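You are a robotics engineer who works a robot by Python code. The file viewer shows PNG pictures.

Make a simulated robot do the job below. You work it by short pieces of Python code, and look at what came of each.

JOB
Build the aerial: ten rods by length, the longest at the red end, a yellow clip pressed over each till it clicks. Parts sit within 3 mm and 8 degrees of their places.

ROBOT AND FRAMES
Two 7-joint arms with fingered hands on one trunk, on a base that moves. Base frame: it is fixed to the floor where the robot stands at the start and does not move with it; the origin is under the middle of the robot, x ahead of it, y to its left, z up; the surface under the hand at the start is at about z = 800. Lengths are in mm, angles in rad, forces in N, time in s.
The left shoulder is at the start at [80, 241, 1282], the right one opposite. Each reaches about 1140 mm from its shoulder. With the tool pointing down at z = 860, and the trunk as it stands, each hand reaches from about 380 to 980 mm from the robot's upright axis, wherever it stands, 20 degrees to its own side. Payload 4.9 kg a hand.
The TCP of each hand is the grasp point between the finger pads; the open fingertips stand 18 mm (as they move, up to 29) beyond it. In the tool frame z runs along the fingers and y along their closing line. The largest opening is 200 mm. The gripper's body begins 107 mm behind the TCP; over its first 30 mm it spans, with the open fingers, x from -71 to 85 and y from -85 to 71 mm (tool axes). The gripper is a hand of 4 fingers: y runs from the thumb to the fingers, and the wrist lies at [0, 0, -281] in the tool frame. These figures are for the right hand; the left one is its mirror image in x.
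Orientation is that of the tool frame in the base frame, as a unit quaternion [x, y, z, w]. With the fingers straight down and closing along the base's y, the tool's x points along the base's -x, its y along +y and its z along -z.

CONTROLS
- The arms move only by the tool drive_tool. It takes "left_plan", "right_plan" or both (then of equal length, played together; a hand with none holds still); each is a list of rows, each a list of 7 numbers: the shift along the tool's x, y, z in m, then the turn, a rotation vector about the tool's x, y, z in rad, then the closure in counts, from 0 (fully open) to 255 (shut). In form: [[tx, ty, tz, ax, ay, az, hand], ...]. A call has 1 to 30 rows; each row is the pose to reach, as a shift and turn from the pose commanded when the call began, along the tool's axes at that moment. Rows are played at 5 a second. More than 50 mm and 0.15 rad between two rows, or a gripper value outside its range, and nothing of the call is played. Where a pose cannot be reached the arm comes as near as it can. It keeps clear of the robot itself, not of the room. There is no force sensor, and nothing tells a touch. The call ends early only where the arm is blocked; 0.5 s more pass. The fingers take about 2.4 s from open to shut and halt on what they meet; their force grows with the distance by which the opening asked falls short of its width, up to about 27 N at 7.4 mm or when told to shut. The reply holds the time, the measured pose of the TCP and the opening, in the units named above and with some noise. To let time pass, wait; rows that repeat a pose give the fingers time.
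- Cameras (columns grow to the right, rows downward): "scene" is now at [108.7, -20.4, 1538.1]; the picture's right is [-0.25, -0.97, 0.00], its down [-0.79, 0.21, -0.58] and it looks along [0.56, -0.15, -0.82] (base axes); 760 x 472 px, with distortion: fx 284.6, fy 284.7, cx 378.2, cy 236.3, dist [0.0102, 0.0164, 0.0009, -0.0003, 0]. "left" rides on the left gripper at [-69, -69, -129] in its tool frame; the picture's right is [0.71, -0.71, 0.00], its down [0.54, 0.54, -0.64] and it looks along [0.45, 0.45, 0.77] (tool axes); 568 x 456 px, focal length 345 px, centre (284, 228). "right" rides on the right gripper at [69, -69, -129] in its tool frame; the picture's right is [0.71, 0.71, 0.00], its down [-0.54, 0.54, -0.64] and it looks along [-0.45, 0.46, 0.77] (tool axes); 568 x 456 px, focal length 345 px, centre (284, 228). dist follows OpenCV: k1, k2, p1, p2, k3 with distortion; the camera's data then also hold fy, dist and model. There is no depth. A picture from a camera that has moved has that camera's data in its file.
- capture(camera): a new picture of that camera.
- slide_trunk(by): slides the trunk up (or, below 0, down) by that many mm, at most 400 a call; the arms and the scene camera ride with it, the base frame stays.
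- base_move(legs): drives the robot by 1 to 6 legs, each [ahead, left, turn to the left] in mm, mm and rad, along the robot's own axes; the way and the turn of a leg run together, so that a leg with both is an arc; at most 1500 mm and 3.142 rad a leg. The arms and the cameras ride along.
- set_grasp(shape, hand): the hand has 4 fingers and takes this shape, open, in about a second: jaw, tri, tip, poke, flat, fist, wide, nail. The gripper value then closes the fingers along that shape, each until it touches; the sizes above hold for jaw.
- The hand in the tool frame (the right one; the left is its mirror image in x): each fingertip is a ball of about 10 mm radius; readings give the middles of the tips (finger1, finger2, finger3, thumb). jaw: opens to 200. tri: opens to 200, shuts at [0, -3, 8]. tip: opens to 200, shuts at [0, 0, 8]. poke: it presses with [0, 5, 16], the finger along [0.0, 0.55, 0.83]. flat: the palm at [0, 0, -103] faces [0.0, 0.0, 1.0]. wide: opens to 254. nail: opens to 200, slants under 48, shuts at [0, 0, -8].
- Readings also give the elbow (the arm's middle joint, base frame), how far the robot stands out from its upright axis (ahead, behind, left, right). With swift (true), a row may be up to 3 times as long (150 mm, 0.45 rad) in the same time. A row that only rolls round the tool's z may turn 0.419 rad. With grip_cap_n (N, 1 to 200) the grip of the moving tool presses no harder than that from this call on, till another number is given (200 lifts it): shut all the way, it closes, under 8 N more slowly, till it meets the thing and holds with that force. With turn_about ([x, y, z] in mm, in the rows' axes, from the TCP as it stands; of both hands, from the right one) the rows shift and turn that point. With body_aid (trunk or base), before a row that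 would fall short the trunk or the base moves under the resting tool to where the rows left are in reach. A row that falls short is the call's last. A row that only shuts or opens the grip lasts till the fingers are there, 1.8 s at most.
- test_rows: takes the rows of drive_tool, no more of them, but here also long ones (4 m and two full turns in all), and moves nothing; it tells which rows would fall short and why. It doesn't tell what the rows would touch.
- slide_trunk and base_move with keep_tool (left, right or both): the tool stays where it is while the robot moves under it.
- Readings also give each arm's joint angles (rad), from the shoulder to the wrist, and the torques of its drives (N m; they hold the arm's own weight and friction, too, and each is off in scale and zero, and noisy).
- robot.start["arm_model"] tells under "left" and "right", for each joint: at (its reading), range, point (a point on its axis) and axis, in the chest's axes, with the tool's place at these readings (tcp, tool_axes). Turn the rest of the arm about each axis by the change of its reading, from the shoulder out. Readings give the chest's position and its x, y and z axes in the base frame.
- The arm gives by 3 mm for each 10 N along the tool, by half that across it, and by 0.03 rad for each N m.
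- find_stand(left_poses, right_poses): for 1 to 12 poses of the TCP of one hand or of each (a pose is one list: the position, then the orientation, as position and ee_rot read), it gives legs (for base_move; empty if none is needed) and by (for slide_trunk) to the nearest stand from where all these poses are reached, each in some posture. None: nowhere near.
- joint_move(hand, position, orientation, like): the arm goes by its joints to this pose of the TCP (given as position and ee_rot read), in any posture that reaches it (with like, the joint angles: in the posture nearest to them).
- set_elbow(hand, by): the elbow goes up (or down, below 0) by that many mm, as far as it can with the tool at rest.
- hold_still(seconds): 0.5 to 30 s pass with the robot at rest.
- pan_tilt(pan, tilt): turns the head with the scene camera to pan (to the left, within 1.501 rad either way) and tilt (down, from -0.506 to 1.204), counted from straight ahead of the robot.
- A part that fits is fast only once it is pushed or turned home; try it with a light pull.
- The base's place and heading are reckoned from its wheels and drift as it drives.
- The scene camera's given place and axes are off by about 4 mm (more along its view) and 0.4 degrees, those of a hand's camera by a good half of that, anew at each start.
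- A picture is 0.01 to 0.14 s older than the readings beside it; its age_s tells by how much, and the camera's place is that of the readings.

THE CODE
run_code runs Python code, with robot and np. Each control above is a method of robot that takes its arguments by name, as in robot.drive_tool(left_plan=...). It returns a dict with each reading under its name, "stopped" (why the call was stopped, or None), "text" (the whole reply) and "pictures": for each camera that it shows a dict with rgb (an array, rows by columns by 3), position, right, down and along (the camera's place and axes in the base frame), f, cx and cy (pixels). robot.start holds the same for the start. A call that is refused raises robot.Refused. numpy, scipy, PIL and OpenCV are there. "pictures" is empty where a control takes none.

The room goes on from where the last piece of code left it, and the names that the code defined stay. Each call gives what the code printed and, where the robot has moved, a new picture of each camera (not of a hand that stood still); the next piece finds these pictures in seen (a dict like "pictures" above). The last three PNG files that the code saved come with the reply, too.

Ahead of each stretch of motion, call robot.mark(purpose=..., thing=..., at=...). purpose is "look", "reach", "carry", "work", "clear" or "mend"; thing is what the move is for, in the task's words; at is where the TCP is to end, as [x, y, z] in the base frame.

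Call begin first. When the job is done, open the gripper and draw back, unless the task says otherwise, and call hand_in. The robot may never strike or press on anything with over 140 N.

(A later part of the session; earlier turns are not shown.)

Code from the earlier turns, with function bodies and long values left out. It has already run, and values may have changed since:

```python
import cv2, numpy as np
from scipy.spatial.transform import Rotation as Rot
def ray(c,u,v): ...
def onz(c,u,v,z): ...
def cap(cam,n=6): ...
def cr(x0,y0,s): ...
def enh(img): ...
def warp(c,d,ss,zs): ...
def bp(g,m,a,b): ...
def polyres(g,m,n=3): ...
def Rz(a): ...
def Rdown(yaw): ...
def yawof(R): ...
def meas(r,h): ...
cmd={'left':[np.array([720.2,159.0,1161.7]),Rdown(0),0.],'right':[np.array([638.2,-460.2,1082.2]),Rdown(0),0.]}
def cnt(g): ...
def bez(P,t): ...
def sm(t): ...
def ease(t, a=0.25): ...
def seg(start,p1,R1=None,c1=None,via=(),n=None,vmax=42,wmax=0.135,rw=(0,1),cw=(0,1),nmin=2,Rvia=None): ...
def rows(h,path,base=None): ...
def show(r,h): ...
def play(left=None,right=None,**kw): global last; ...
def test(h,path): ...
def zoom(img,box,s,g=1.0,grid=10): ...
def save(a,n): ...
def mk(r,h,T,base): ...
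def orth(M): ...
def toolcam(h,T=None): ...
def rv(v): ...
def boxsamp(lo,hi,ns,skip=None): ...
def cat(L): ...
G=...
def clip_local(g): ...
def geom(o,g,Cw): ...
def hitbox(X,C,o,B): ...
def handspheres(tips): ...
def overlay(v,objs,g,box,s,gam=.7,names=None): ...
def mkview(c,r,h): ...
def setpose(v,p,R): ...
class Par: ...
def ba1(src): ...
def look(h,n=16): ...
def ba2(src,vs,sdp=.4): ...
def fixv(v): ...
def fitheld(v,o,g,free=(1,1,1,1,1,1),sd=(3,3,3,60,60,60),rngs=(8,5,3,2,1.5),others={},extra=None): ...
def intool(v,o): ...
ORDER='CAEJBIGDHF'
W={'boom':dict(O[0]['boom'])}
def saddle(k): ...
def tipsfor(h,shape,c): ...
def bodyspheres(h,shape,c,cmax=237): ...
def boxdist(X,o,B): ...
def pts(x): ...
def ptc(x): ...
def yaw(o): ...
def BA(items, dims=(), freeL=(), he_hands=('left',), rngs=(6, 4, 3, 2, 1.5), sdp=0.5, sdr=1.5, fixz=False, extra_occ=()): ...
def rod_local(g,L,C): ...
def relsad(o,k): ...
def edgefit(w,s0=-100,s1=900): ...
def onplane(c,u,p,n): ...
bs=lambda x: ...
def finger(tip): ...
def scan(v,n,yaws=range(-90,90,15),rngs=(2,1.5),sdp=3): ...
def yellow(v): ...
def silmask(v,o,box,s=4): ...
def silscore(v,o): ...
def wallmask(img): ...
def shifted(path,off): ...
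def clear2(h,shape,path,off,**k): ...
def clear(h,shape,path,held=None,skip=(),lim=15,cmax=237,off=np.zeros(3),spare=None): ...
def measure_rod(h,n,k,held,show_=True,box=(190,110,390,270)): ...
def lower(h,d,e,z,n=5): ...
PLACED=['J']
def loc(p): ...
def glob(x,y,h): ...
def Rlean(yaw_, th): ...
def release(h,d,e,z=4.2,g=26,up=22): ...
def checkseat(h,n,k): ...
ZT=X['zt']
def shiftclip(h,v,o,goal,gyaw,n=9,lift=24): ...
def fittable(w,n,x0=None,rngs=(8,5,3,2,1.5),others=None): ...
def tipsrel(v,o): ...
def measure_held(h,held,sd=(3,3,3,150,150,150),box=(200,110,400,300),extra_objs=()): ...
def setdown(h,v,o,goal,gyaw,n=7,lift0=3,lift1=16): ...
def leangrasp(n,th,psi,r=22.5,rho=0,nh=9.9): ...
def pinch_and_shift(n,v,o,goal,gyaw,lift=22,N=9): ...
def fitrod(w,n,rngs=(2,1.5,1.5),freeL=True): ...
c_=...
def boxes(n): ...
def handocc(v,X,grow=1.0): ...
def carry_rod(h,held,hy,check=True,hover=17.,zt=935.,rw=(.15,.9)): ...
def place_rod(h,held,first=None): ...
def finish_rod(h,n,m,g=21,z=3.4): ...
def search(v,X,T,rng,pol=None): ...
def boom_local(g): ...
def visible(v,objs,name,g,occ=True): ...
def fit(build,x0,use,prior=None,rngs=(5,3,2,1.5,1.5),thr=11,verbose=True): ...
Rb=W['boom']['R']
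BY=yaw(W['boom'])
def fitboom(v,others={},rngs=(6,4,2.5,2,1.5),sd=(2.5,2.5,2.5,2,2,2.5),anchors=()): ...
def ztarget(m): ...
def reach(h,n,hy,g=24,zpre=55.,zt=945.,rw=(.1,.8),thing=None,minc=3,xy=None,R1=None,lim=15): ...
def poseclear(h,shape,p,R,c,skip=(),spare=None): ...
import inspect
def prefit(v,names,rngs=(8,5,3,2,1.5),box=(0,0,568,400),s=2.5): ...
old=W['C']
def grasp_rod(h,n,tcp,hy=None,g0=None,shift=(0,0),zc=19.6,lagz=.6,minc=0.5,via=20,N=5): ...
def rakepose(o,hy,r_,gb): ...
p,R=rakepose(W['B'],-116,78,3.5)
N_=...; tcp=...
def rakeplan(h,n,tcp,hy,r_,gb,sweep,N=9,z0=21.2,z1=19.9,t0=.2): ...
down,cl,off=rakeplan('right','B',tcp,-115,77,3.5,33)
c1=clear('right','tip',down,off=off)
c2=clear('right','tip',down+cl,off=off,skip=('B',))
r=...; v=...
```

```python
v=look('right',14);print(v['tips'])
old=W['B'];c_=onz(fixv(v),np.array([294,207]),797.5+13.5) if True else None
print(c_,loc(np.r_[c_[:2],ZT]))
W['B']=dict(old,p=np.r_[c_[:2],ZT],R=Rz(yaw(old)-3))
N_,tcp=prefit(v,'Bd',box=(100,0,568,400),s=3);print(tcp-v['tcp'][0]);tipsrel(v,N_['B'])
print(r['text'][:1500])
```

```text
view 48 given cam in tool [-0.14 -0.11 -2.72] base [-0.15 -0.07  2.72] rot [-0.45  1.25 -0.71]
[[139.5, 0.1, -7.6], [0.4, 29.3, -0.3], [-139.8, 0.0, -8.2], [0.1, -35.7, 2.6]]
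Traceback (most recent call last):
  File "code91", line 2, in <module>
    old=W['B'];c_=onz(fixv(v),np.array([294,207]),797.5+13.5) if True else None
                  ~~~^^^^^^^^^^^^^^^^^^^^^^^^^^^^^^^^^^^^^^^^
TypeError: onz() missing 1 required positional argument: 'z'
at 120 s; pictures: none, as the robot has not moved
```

```python
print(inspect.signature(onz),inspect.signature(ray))
old=W['B'];c_=onz(fixv(v),294,207,797.5+13.5)
print(c_,loc(np.r_[c_[:2],ZT]))
W['B']=dict(old,p=np.r_[c_[:2],ZT],R=Rz(yaw(old)-3))
N_,tcp=prefit(v,'Bd',box=(100,0,568,400),s=3);print(tcp-v['tcp'][0]);tipsrel(v,N_['B'])
print(r['text'][:1500])
```

```text
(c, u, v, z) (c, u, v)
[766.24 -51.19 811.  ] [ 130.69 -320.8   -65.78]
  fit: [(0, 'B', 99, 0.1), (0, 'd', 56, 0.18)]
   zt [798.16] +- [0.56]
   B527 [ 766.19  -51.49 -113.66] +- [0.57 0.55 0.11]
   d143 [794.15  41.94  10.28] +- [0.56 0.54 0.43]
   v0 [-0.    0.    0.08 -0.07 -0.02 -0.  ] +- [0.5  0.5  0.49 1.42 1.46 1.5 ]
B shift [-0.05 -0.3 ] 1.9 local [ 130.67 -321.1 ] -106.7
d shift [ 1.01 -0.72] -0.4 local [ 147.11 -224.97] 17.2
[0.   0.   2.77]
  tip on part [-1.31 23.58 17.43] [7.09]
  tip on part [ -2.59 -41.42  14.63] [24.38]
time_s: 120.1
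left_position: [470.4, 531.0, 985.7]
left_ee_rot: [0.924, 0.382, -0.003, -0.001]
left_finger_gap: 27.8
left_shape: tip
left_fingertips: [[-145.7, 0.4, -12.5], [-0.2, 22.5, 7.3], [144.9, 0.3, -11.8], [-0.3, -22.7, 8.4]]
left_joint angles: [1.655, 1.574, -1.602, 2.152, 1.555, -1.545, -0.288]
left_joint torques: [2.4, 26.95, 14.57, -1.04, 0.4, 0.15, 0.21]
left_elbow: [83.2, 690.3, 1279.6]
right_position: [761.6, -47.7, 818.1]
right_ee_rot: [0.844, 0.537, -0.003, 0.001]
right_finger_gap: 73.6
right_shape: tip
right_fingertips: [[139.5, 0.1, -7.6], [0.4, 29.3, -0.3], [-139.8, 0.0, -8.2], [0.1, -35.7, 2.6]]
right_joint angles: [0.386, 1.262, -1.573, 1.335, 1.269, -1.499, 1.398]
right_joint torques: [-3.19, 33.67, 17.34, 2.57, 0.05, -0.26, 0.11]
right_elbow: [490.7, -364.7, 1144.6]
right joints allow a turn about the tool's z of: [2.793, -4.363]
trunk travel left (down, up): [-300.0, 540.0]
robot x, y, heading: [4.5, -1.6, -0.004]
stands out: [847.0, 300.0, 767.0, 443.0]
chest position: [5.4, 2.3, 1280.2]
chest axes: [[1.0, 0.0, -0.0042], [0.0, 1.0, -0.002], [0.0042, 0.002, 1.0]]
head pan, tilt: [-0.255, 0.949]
at 120 s; pictures: a.png
```

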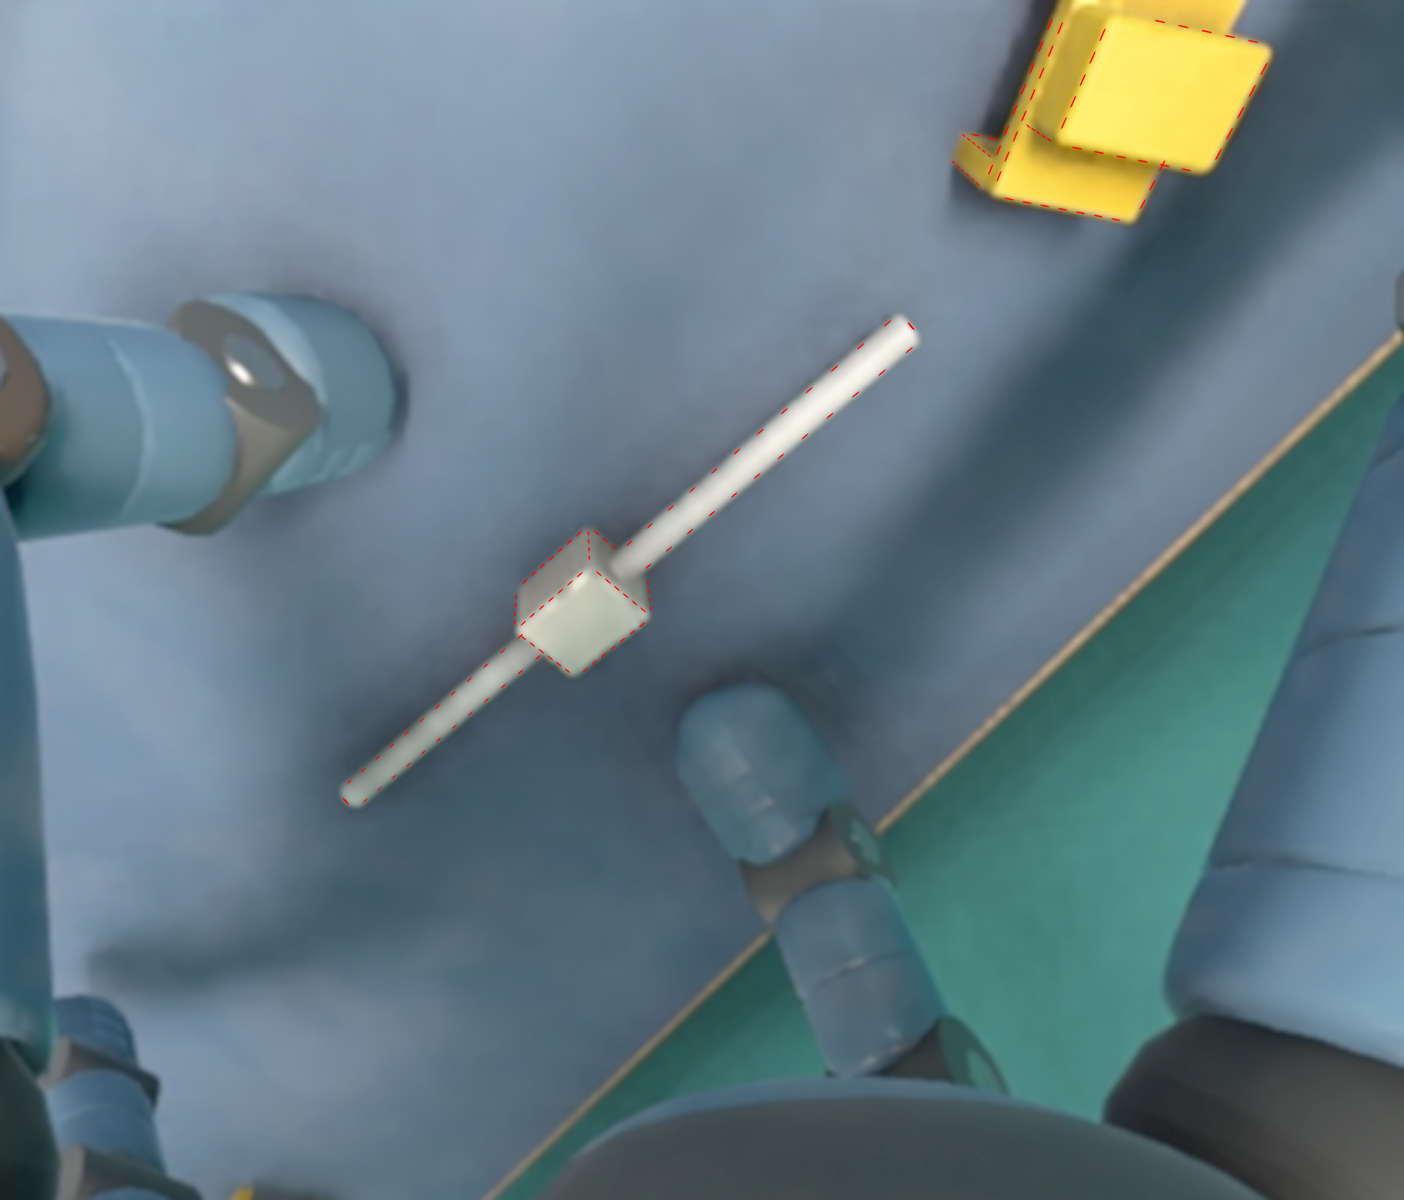

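```python
W['B']=N_['B'];W['d']=N_['d'];o=W['B'];p0,R0_,c=cmd['right'];off=p0-tcp
tg=o['p']+[0,0,33]+off
path=[[p0+[0,0,7],R0_,cnt(90)],[p0+[0,0,13],R0_,cnt(90)]]
path+=seg(path[-1],tg,Rdown(yaw(o)),cnt(24),n=4)
if clear('right','tip',path,off=off)>1:
    robot.mark(purpose='reach',thing='rod (129 mm)',at=list(map(float,tg-off)))
    r=play(right=path,grip_cap_n=200);v=look('right',14)
    N_,tcp=prefit(v,'Bd',box=(100,0,568,400),s=3);print(tcp-v['tcp'][0]);tipsrel(v,N_['B'])
```

```text
right rows 6 clearance {'wall': (5.3, 1, (0, 85, -53)), 'table': (5.4, 0, (0, 53, 8)), 'c': (11.6, 0, (146, 0, -11)), 'B': (9.2, 5, (0, 22, 8))}
right t 122.0 stop None pos [766.2 -51.7 831.1] res [-1.69  0.17  0.55] rot res(mrad) [-3.35 -2.19 -2.99] gap 36.9 cnt 224.4
  tips [[144.8, 0.2, -12.6], [0.1, 21.8, 4.9], [-146.4, 0.1, -12.9], [-0.2, -23.8, 6.6]] q [0.391, 1.274, -1.559, 1.34, 1.272, -1.513, 1.372] tau [-2.4, 33.77, 16.5, 2.53, -0.04, -0.19, 0.27] chest [5.4, 2.3, 1280.2]
view 49 given cam in tool [ 0.65 -2.44 -1.79] base [-1.97  1.59  1.78] rot [ 0.27 -0.52 -0.  ]
  fit: [(0, 'B', 85, 0.11), (0, 'd', 42, 0.24)]
   zt [797.75] +- [0.57]
   B589 [ 765.88  -52.12 -113.77] +- [0.57 0.56 0.11]
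   d247 [793.88  41.13  10.47] +- [0.57 0.55 0.57]
   v0 [ 0.    0.    0.09 -0.11 -0.01  0.  ] +- [0.5  0.5  0.49 1.44 1.48 1.5 ]
B shift [-0.31 -0.63] -0.1 local [ 130.44 -321.76] -106.8
d shift [-0.27 -0.81] 0.2 local [ 146.94 -225.81] 17.4
[0.   0.   3.18]
  tip on part [-0.58 21.94 25.35] [9.33]
  tip on part [ -0.32 -23.66  23.49] [9.63]
at 122 s; pictures: scene, right, a.png
```

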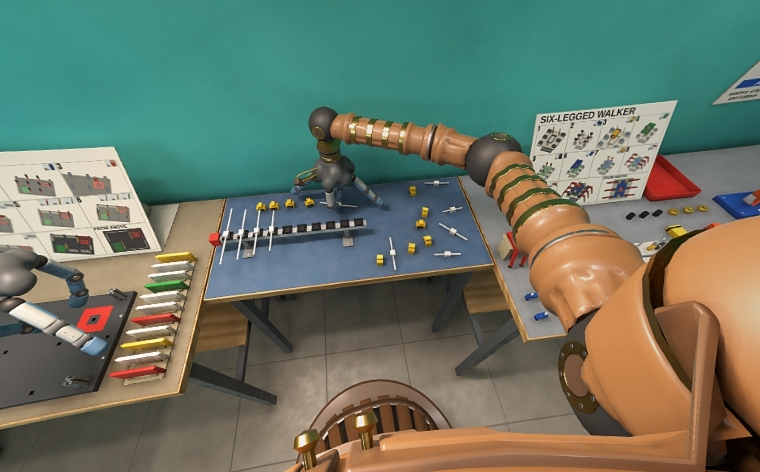

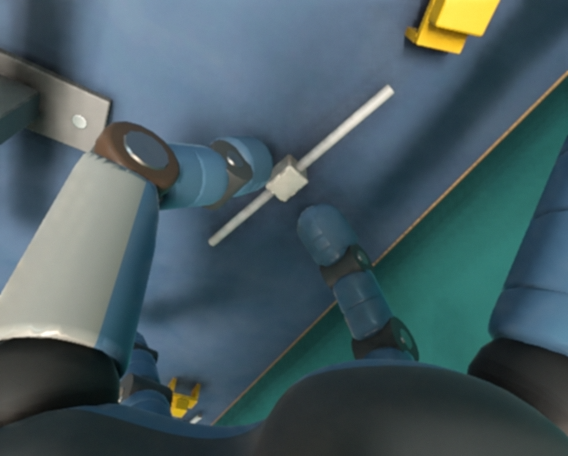

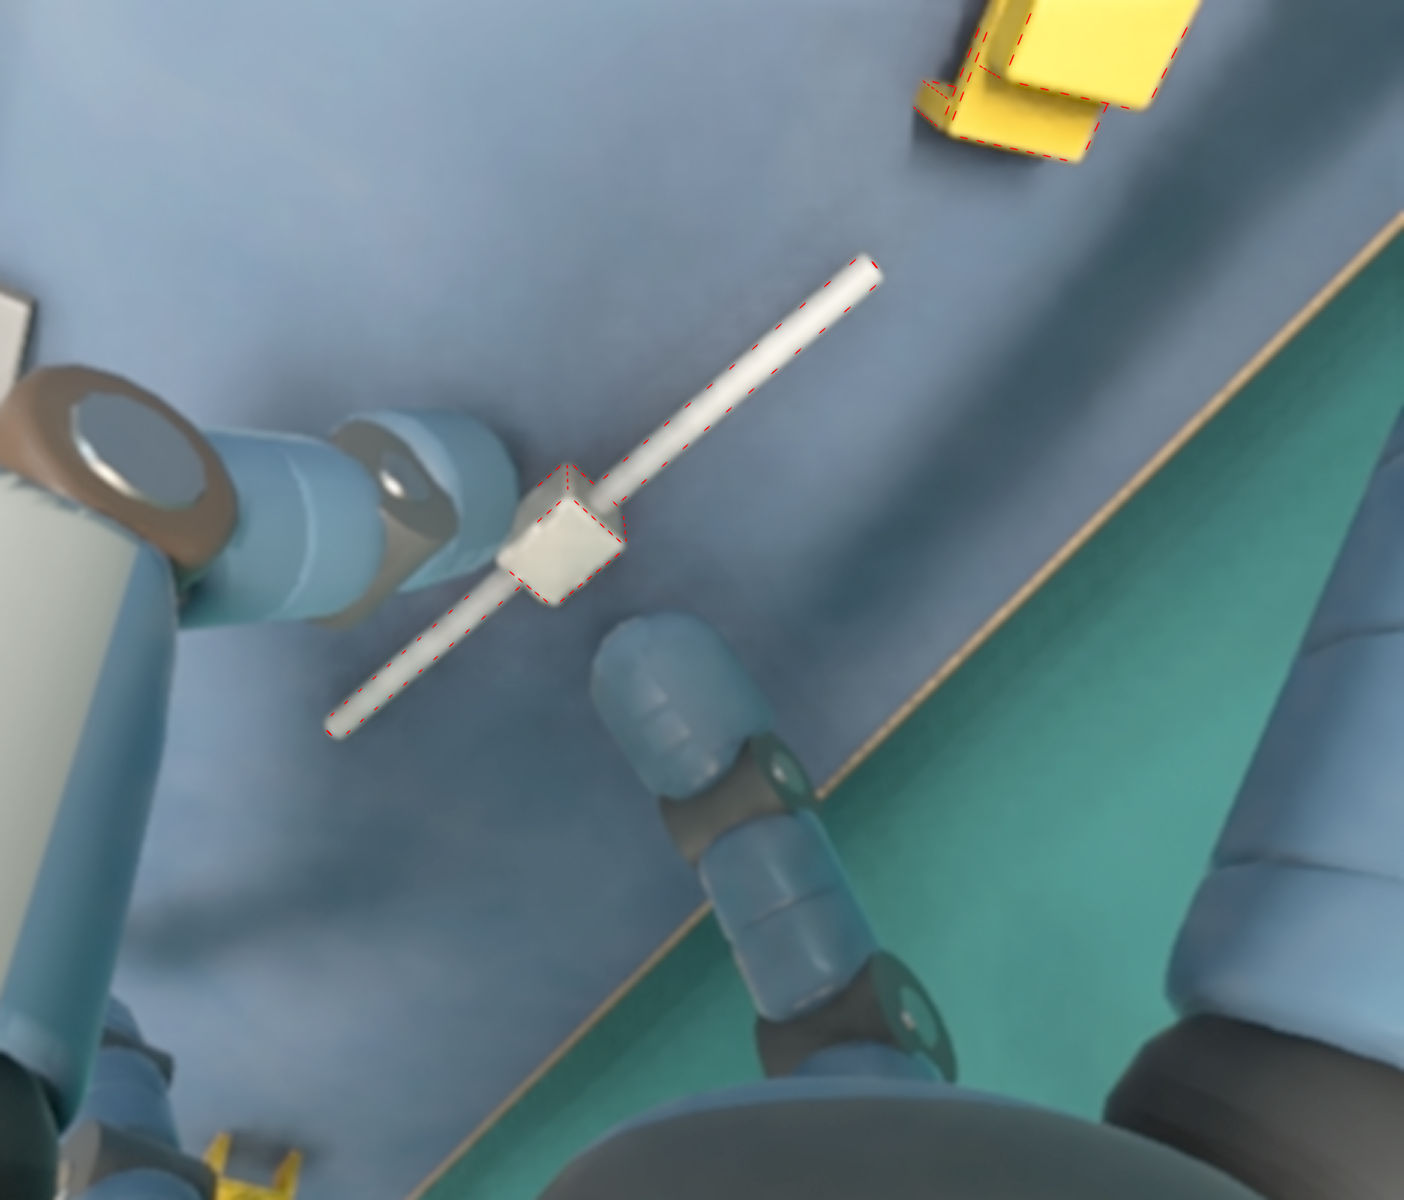

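```python
W['B']=N_['B'];o=W['B'];p0,R0_,c=cmd['right'];off=p0-tcp
tg=o['p']+[0,0,19.6-.6]+off
path=seg(cmd['right'],tg,Rdown(yaw(o)),cnt(40),n=3,cw=(0,.3))
if clear('right','tip',path,off=off)>1:
    robot.mark(purpose='reach',thing='rod (129 mm)',at=list(map(float,tg-off)))
    r=play(right=path,grip_cap_n=200);v=look('right',14)
    N_,tcp=prefit(v,'B',box=(100,0,568,400),s=3);print(tcp-v['tcp'][0],tcp[2]-ZT);tipsrel(v,N_['B'])
```

```text
right rows 3 clearance {'table': (1.0, 2, (0, 29, 7)), 'B': (11.5, 0, (0, -26, 8)), 'wall': (14.7, 0, (0, 69, -47)), 'c': (12.3, 2, (146, 0, -11))}
right t 123.3 stop None pos [766.5 -51.1 819.6] res [-1.07  1.19  3.4 ] rot res(mrad) [-3.35 -2.18 -0.95] gap 40.1 cnt 204.0
  tips [[144.8, 0.2, -12.6], [0.2, 28.6, 7.6], [-136.9, -0.1, -5.8], [-0.6, -28.7, 7.7]] q [0.387, 1.257, -1.562, 1.326, 1.26, -1.501, 1.363] tau [-2.48, 31.66, 15.57, 1.85, -0.19, -0.13, 0.07] chest [3.8, 3.2, 1280.8]
view 50 given cam in tool [ 1.02 -1.08 -0.29] base [-0.57  1.37  0.28] rot [-0.09  0.86  0.79]
  fit: [(0, 'B', 100, 0.13)]
   zt [798.77] +- [0.56]
   B909 [ 766.56  -50.99 -113.69] +- [0.57 0.55 0.11]
   v0 [-0.   -0.    0.06  0.4  -0.09 -0.  ] +- [0.5  0.5  0.49 1.44 1.48 1.5 ]
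B shift [0.68 1.13] 0.1 local [ 130.98 -320.56] -106.7
[0.   0.   2.16] 20.832364613014306
  tip on part [ 0.02 28.61 11.17] [11.54]
  tip on part [  0.67 -28.69  10.88] [11.62]
at 123 s; pictures: scene, right, a.png
```

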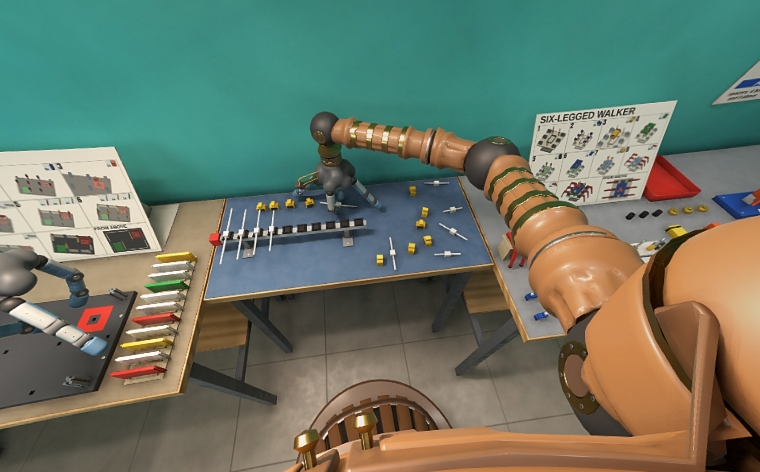

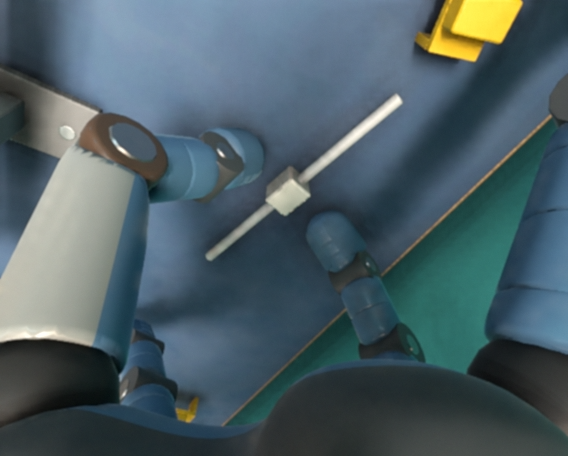

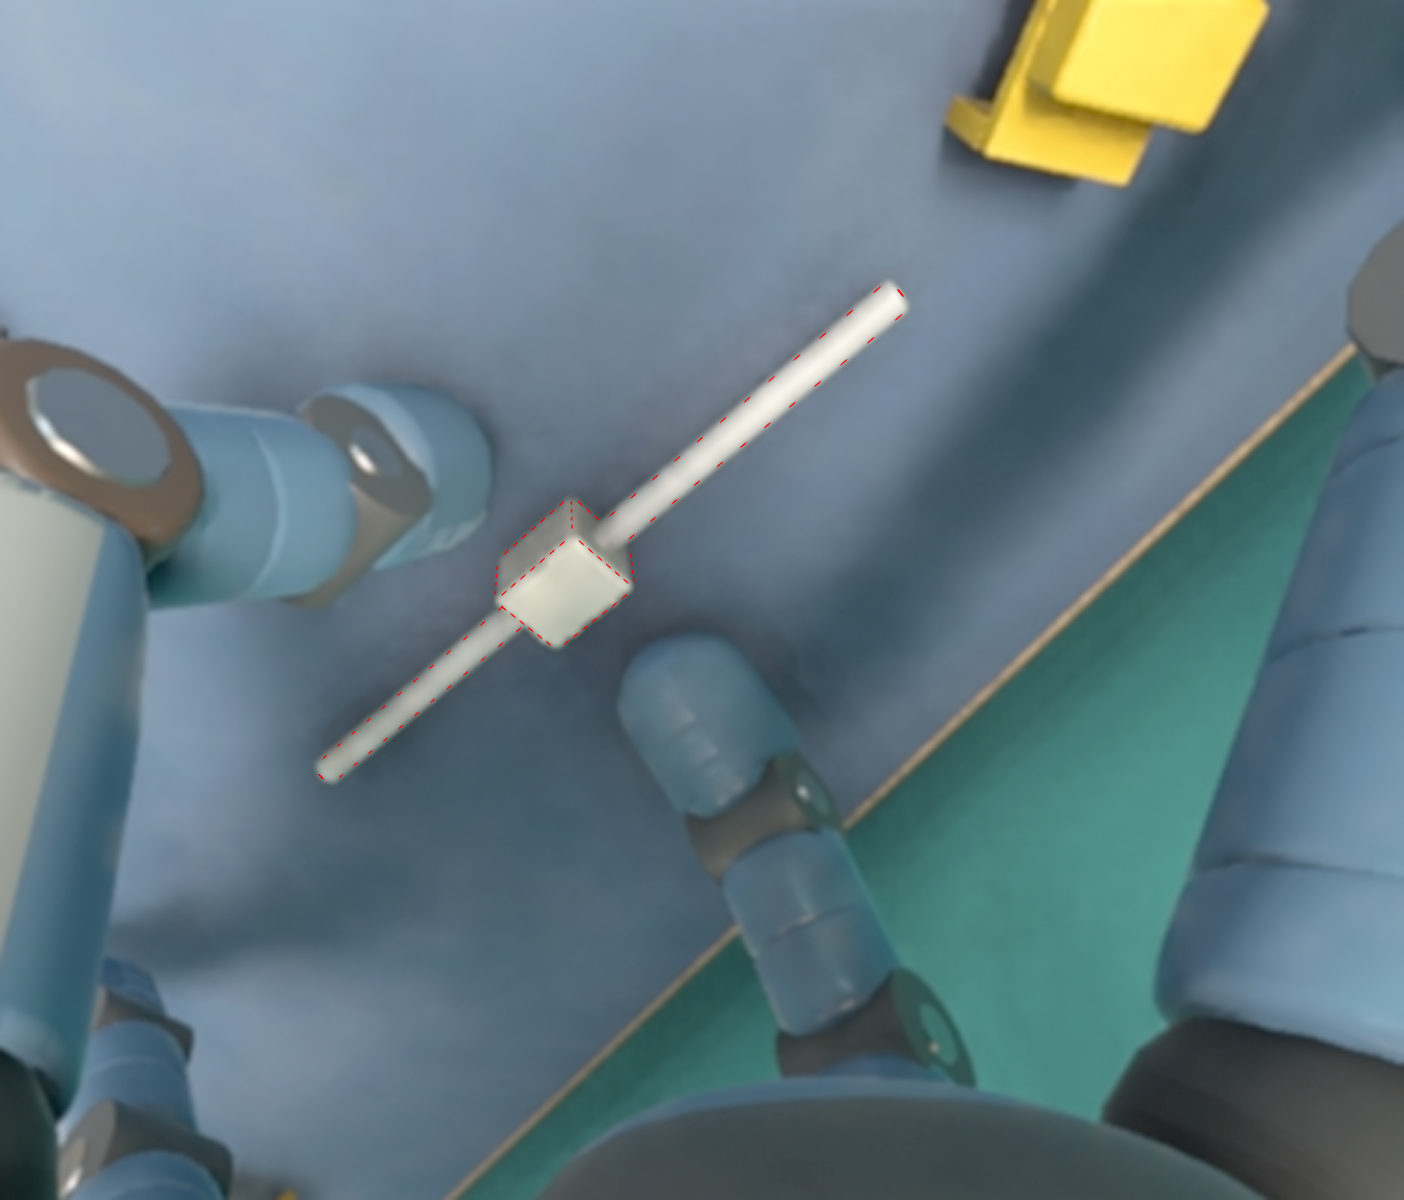

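```python
W['B']=N_['B'];o=W['B'];p0,R0_,c=cmd['right']
robot.mark(purpose='reach',thing='rod (129 mm)',at=list(map(float,o['p']+[0,0,19.6])))
r=play(right=[[p0-[0,0,1.],R0_,cnt(24)],[p0-[0,0,1.],R0_,cnt(11)],[p0-[0,0,1.],R0_,cnt(11)]],grip_cap_n=200)
v=look('right');w=fixv(v);o2=dict(o,p=o['p']-[0,0,2.5])
q=fitheld(w,o2,G,rngs=(7,4,2,1.5),sd=(3,3,1.5,40,40,100));print('moved',q['p']-o2['p'],Rot.from_matrix(o['R'].T@q['R']).as_euler('ZYX',degrees=True),'in tool',intool(v,q)[0]);tipsrel(v,q)
save(overlay(w,{'B':q},G,(170,100,400,290),4,.8),'a.png');W['B']=q;held=('B',*intool(v,q))
```

```text
right t 124.4 stop None pos [764.6 -51.5 816.4] res [-2.97  0.79  1.2 ] rot res(mrad) [ 0.    0.   -0.95] gap 20.2 cnt 241.0
  tips [[133.8, 0.0, -4.1], [0.0, 12.1, 4.2], [-134.6, 0.2, -3.9], [0.5, -14.9, 5.3]] q [0.387, 1.255, -1.564, 1.325, 1.258, -1.499, 1.363] tau [-2.18, 33.39, 15.71, 2.39, -0.16, -0.25, 0.16] chest [4.3, 3.1, 1280.7]
view 51 given cam in tool [ 0.81 -0.42 -1.4 ] base [-0.06  0.91  1.4 ] rot [-2.5   0.83 -1.83]
  fit: [(0, 'o', 68, 0.12)]
moved [-2.18 -0.66 -0.58] [-0.03 -0.2   0.11] in tool [-0.22 -0.14 18.56]
  tip on part [-0.15 12.26 14.33] [-4.64]
  tip on part [ -0.7  -14.74  13.29] [-2.33]
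at 124 s; pictures: scene, right, a.png
```

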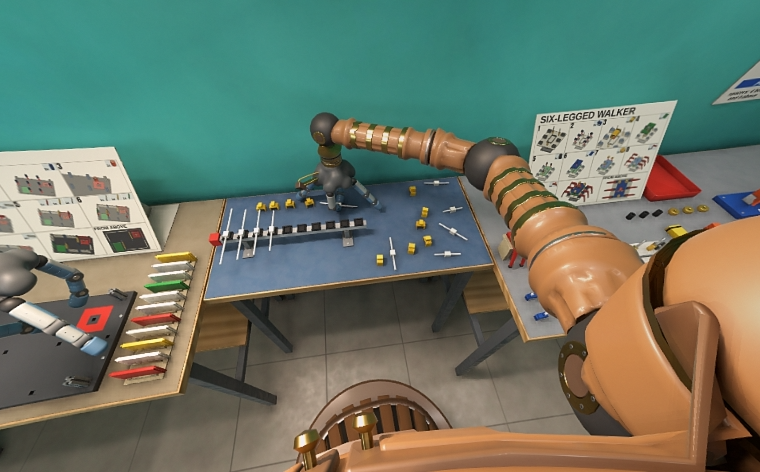

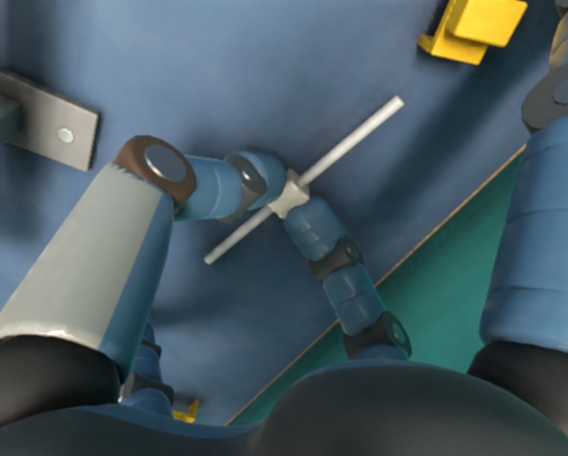

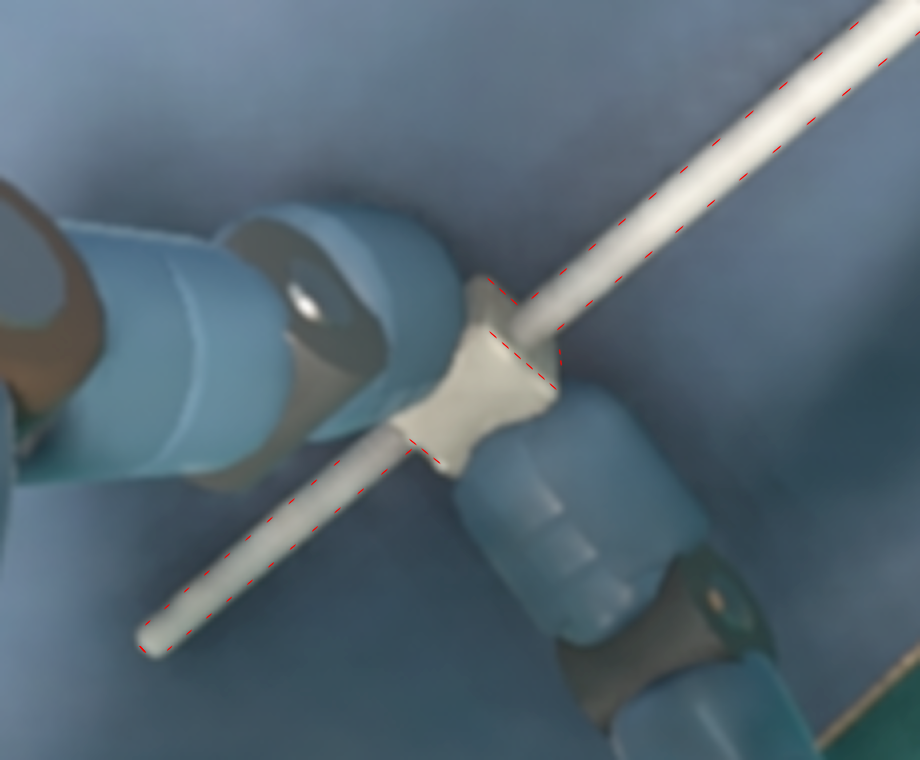

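```python
p0,R0_,c=cmd['right']
robot.mark(purpose='carry',thing='rod (129 mm)',at=list(map(float,saddle(5)+[0,0,22])))
r=play(right=seg(cmd['right'],p0+[0,0,12],n=3))
v=look('right',12);p,R=v['tcp'];o=fitheld(fixv(v),dict(W['B'],p=p+R@held[1],R=R@held[2]),G,rngs=(5,3,1.5),sd=(2,2,2,30,100,60));print('in tool',intool(v,o)[0],'was',held[1]);tipsrel(v,o)
save(overlay(fixv(v),{'B':o},G,(170,100,400,290),4,.8),'a.png')
```

```text
right t 125.4 stop None pos [766.2 -50.6 828.3] res [-1.37  1.69  1.1 ] rot res(mrad) [ 0.    0.   -0.95] gap 19.6 cnt 241.0
  tips [[122.3, 0.0, 3.2], [0.0, 12.1, 4.2], [-125.6, -0.3, 2.8], [0.5, -14.3, 5.6]] q [0.389, 1.269, -1.564, 1.337, 1.272, -1.506, 1.37] tau [-3.9, 33.79, 16.6, 2.82, 0.12, -0.25, 0.01] chest [5.4, 2.3, 1283.4]
view 52 given cam in tool [-0.04 -2.34 -1.3 ] base [-2.16  0.91  1.3 ] rot [-4.35 -0.34 -0.12]
  fit: [(0, 'o', 67, 0.08)]
in tool [-0.07  0.04 18.82] was [-0.22 -0.14 18.56]
  tip on part [ 0.01 12.12 14.58] [-4.71]
  tip on part [ -0.58 -14.28  13.28] [-2.78]
at 125 s; pictures: scene, right, a.png
```

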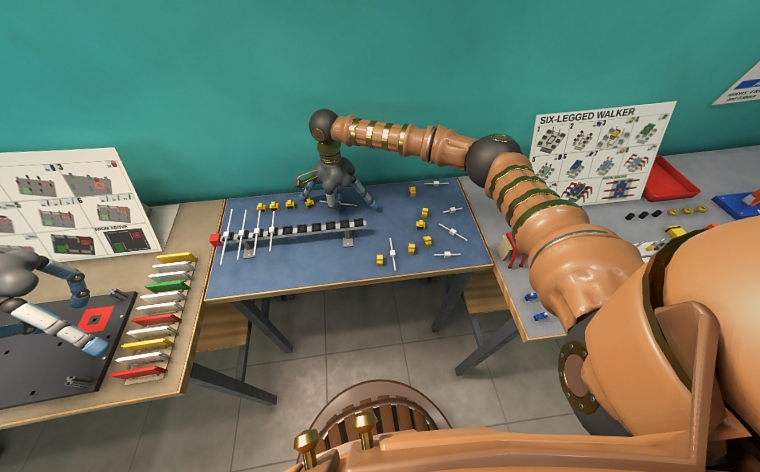

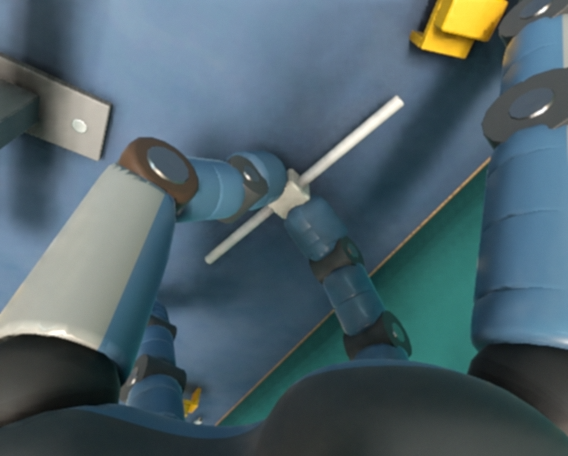

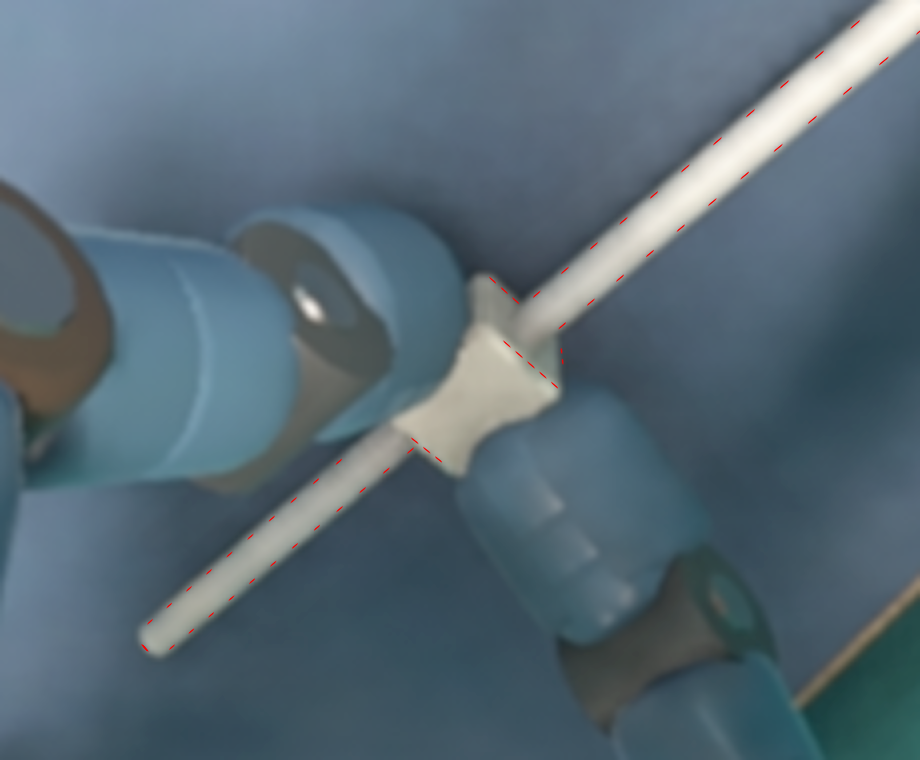

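```python
held=('B',*intool(v,o));print(Rot.from_matrix(Rdown(0)@held[2]).as_euler('ZYX',degrees=True))
ok=carry_rod('right',held,BY-180,False,rw=(.3,.92))
if ok:m=place_rod('right',held)
```

```text
[ 0.19 -0.16  0.22]
right rows 19 clearance {'table': (10.1, 0, (4, 0, 11)), 'd': (2.9, 0, (115, 0, -3)), 'boom': (13.6, 18, (0, 17, 8)), 'J': (13.6, 18, (0, -17, 8))}
right t 129.5 stop None pos [654.  114.3 903.6] res [-2.43 -0.2   1.07] rot res(mrad) [6.24 3.62 0.64] gap 19.6 cnt 241.0
  tips [[122.4, -0.6, 5.3], [0.0, 12.1, 4.2], [-125.6, -0.3, 2.8], [0.5, -14.3, 5.6]] q [0.176, 1.25, -1.422, 1.532, 1.243, -1.693, 3.007] tau [-2.87, 33.05, 17.03, 2.83, -0.12, -0.08, 0.14] chest [4.5, 3.6, 1282.5]
view 53 given cam in tool [-0.55 -2.94 -1.49] base [-0.18  2.98  1.51] rot [-3.17  1.51 -1.25]
  boom fit 173 0.06 correction [ 2.27  3.2   4.38 -2.51  0.55 -0.71]
  fit: [(0, 'o', 63, 0.19)]
B rel saddle [ 1.    2.44 24.47] [ 0.66  0.86 -0.09] in tool [ 0.08 -0.91 16.8 ] tips y -1.1
right t 130.7 stop None pos [653.7 113.2 887.8] res [-1.45  1.    3.74] rot res(mrad) [ 1.99 -0.14  2.21] gap 19.6 cnt 241.0
  tips [[122.4, -0.6, 5.3], [0.0, 12.1, 4.2], [-125.6, -0.3, 2.8], [-0.3, -15.1, 6.4]] q [0.182, 1.229, -1.433, 1.529, 1.22, -1.681, 3.007] tau [-2.76, 28.56, 14.52, 2.84, -0.19, -0.03, 0.06] chest [4.3, 3.2, 1282.1]
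view 54 given cam in tool [-0.5  -0.04 -1.37] base [-0.49  0.1   1.37] rot [-0.24  1.89 -0.31]
  boom fit 150 0.05 correction [ 1.37  1.49  4.47 -0.23  0.26  1.24]
  fit: [(0, 'o', 64, 0.2)]
B rel saddle [ 0.19 -0.69  8.87] [0.41 1.69 0.28] in tool [ 0.14 -0.69 16.69] tips y -1.5
at 131 s; pictures: scene, right, a.png
```

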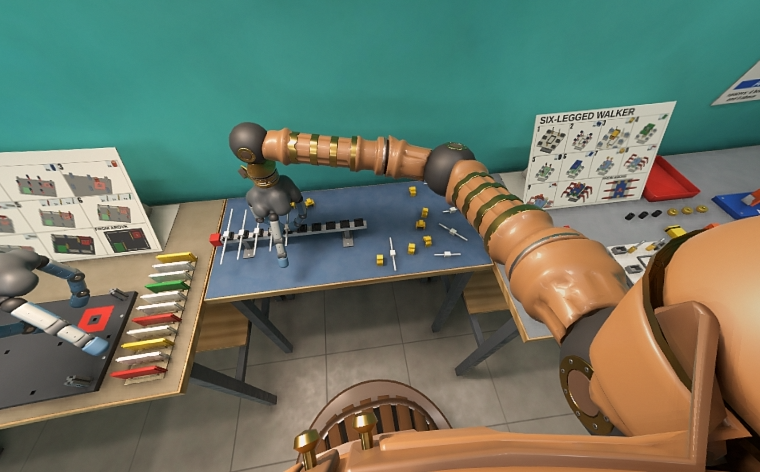

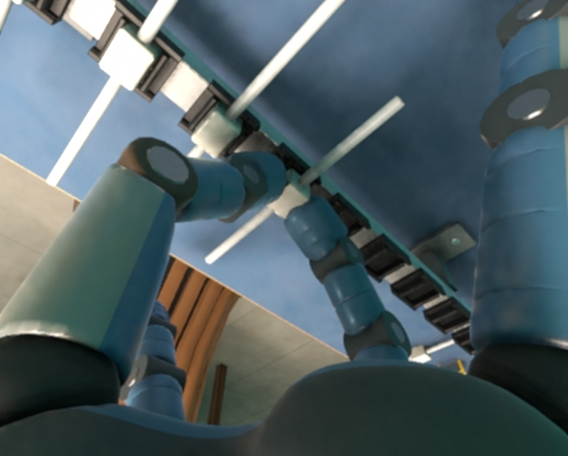

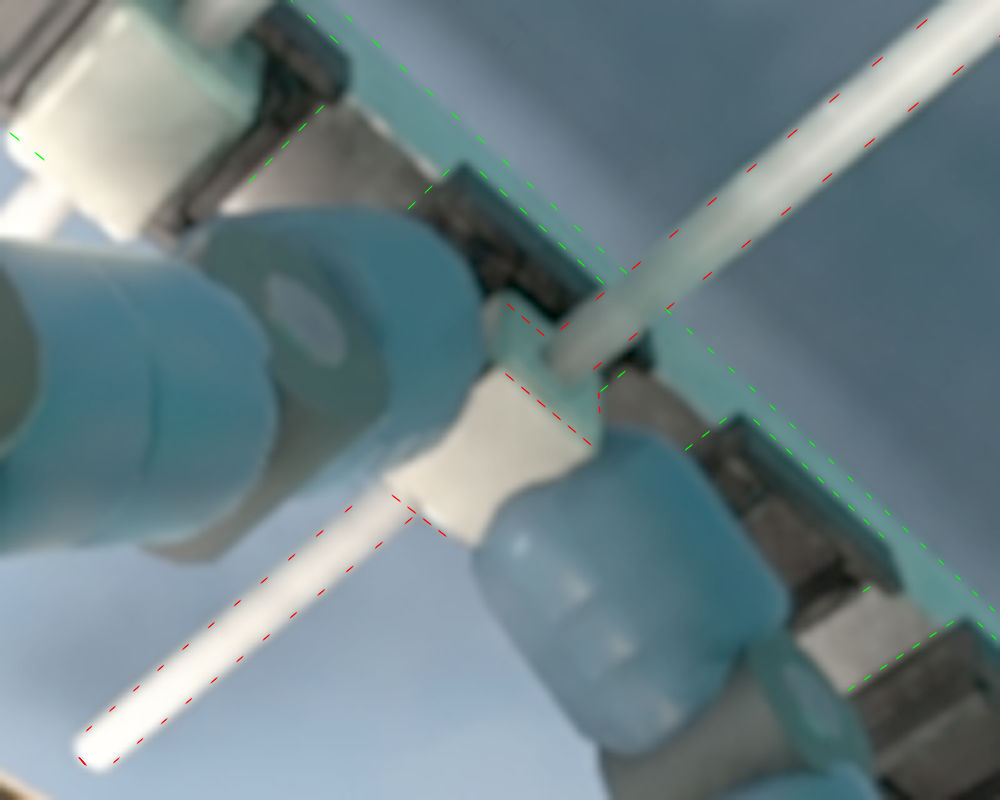

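```python
m2=(m[0],m[1],np.array([0.,-.9,6.9]),m[3])
print(finish_rod('right','B',m2,g=30,z=2.6))
```

```text
right t 133.2 stop None pos [653.9 113.6 903.3] res [-1.35  0.51  1.54] rot res(mrad) [ 2.   -0.14  1.2 ] gap 29.9 cnt 216.8
  tips [[143.3, -0.2, -11.1], [0.0, 24.7, 8.3], [-134.3, 0.7, -4.2], [0.0, -24.1, 8.0]] q [0.175, 1.225, -1.395, 1.538, 1.215, -1.723, 3.018] tau [-2.82, 32.22, 16.57, 3.48, -0.16, -0.16, 0.06] chest [3.6, 3.8, 1281.8]
view 55 given cam in tool [-0.76 -2.05 -0.47] base [-0.46  2.13  0.47] rot [-1.67  3.98  0.85]
  boom fit 184 0.05 correction [ 1.12  1.8   4.2  -2.46  0.72  0.11]
  fit: [(0, 'o', 74, 0.2)]
B seat [0.29 1.95 4.5 ] [ 0.18 -0.74 -0.85]
False
at 133 s; pictures: scene, right, a.png
```

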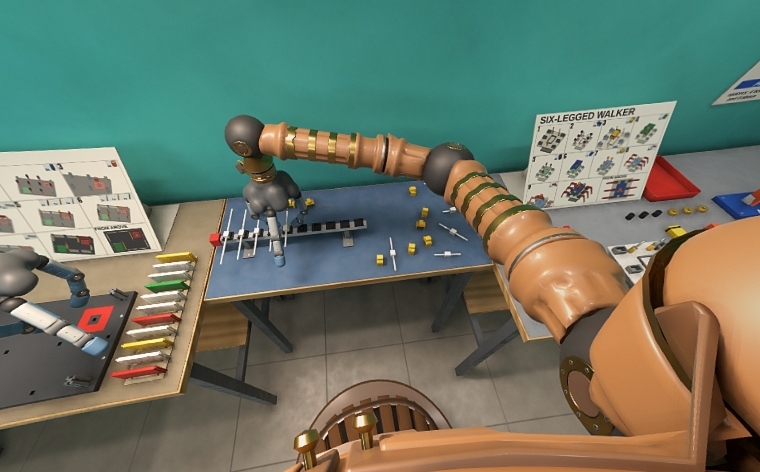

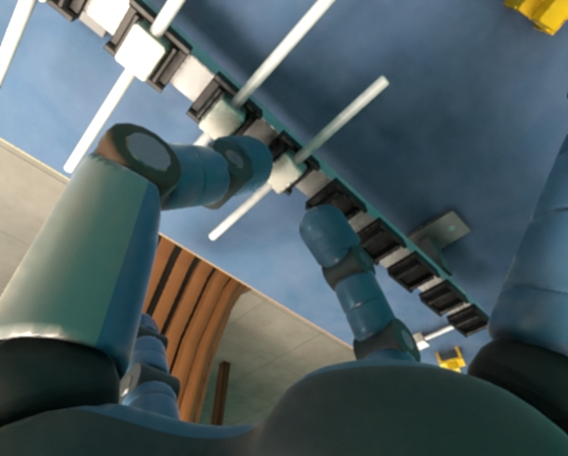

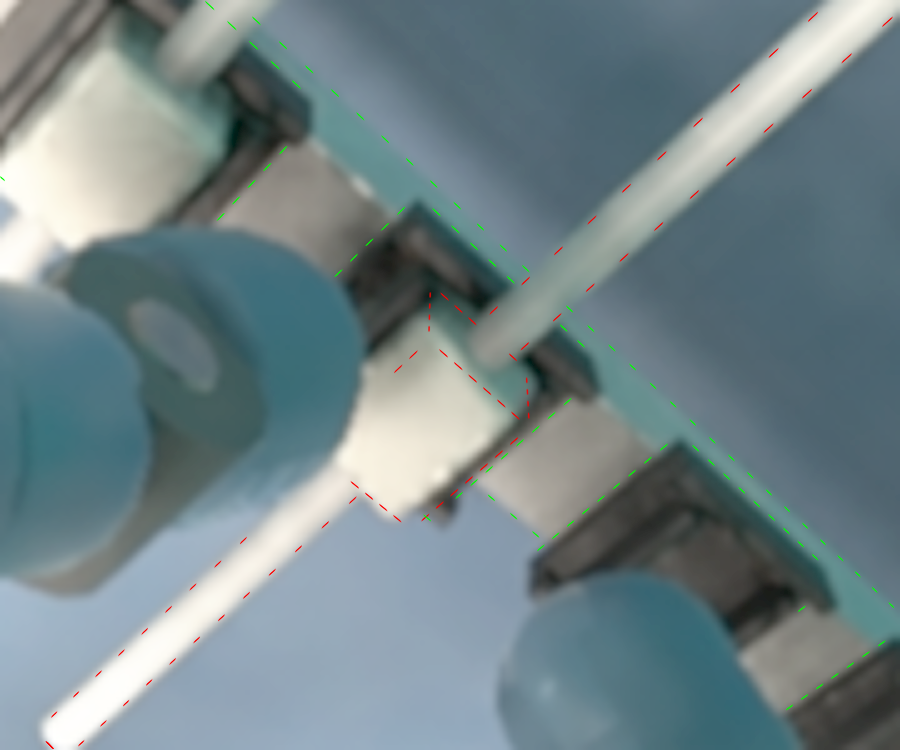

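```python
v=look('right',30);oth={m_:W[m_] for m_ in PLACED if m_!='B'}
w=fitboom(v,{m_:W[m_] for m_ in PLACED})
ims=[zoom(v['rgb'],(245,130,335,215),8,.9)]
for r0 in (0,-15,-30,15):
    o=dict(W['B'],p=saddle(5)+[0,0,2],R=Rb@Rot.from_euler('x',r0,degrees=True).as_matrix())
    o['p']=saddle(5)+[0,0,9]-o['R']@[0,0,7]
    o=fitheld(w,o,G,rngs=(3,2,1.5,1.5),sd=(2,2,2,200,60,60),others=dict(oth,boom=W['boom']));print(r0,relsad(o,5),'axis',Rb.T@(o['p']+o['R']@[0,0,7]-saddle(5)))
    if r0!=15:ims.append(overlay(w,{'B':o},G,(245,130,335,215),8,.9))
save(np.vstack([np.hstack(ims[:2]),np.hstack(ims[2:])]),'a.png')
for n in 'EJ':
    o=fitheld(w,W[n],G,rngs=(4,3,2,1.5),sd=(2,2,2,30,60,60),others={**{m_:W[m_] for m_ in PLACED if m_!=n},'boom':W['boom']});print(n,relsad(o,ORDER.index(n)+1))
save(zoom(v['rgb'],(100,10,400,260),5,.8),'b.png')
```

```text
view 56 given cam in tool [-0.76 -2.05 -0.47] base [-0.46  2.13  0.47] rot [-1.67  3.98  0.85]
  boom fit 184 0.05 correction [ 1.12  1.8   4.2  -2.48  0.75  0.1 ]
  fit: [(0, 'o', 74, 0.2)]
0 (array([0.3 , 1.93, 4.48]), array([ 0.18, -0.71, -4.26])) axis [ 0.3   1.93 11.48]
  fit: [(0, 'o', 83, 0.22)]
-15 (array([0.3 , 1.63, 3.6 ]), array([ -0.16,   0.08, -21.12])) axis [ 0.3   1.63 10.6 ]
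  fit: [(0, 'o', 83, 0.22)]
-30 (array([0.3 , 1.61, 3.61]), array([ -0.15,   0.07, -21.57])) axis [ 0.3   1.61 10.61]
  fit: [(0, 'o', 75, 0.25)]
15 (array([0.28, 0.83, 1.66]), array([-0.9 ,  1.89, 12.51])) axis [0.28 0.83 8.66]
  fit: [(0, 'o', 51, 0.14)]
E (array([1.04, 0.14, 2.02]), array([-0.25,  0.34,  1.45]))
  fit: [(0, 'o', 60, 0.18)]
J (array([ 0.17, -0.03,  0.61]), array([-0.13, -0.54, -0.52]))
at 133 s; pictures: a.png, b.png
```

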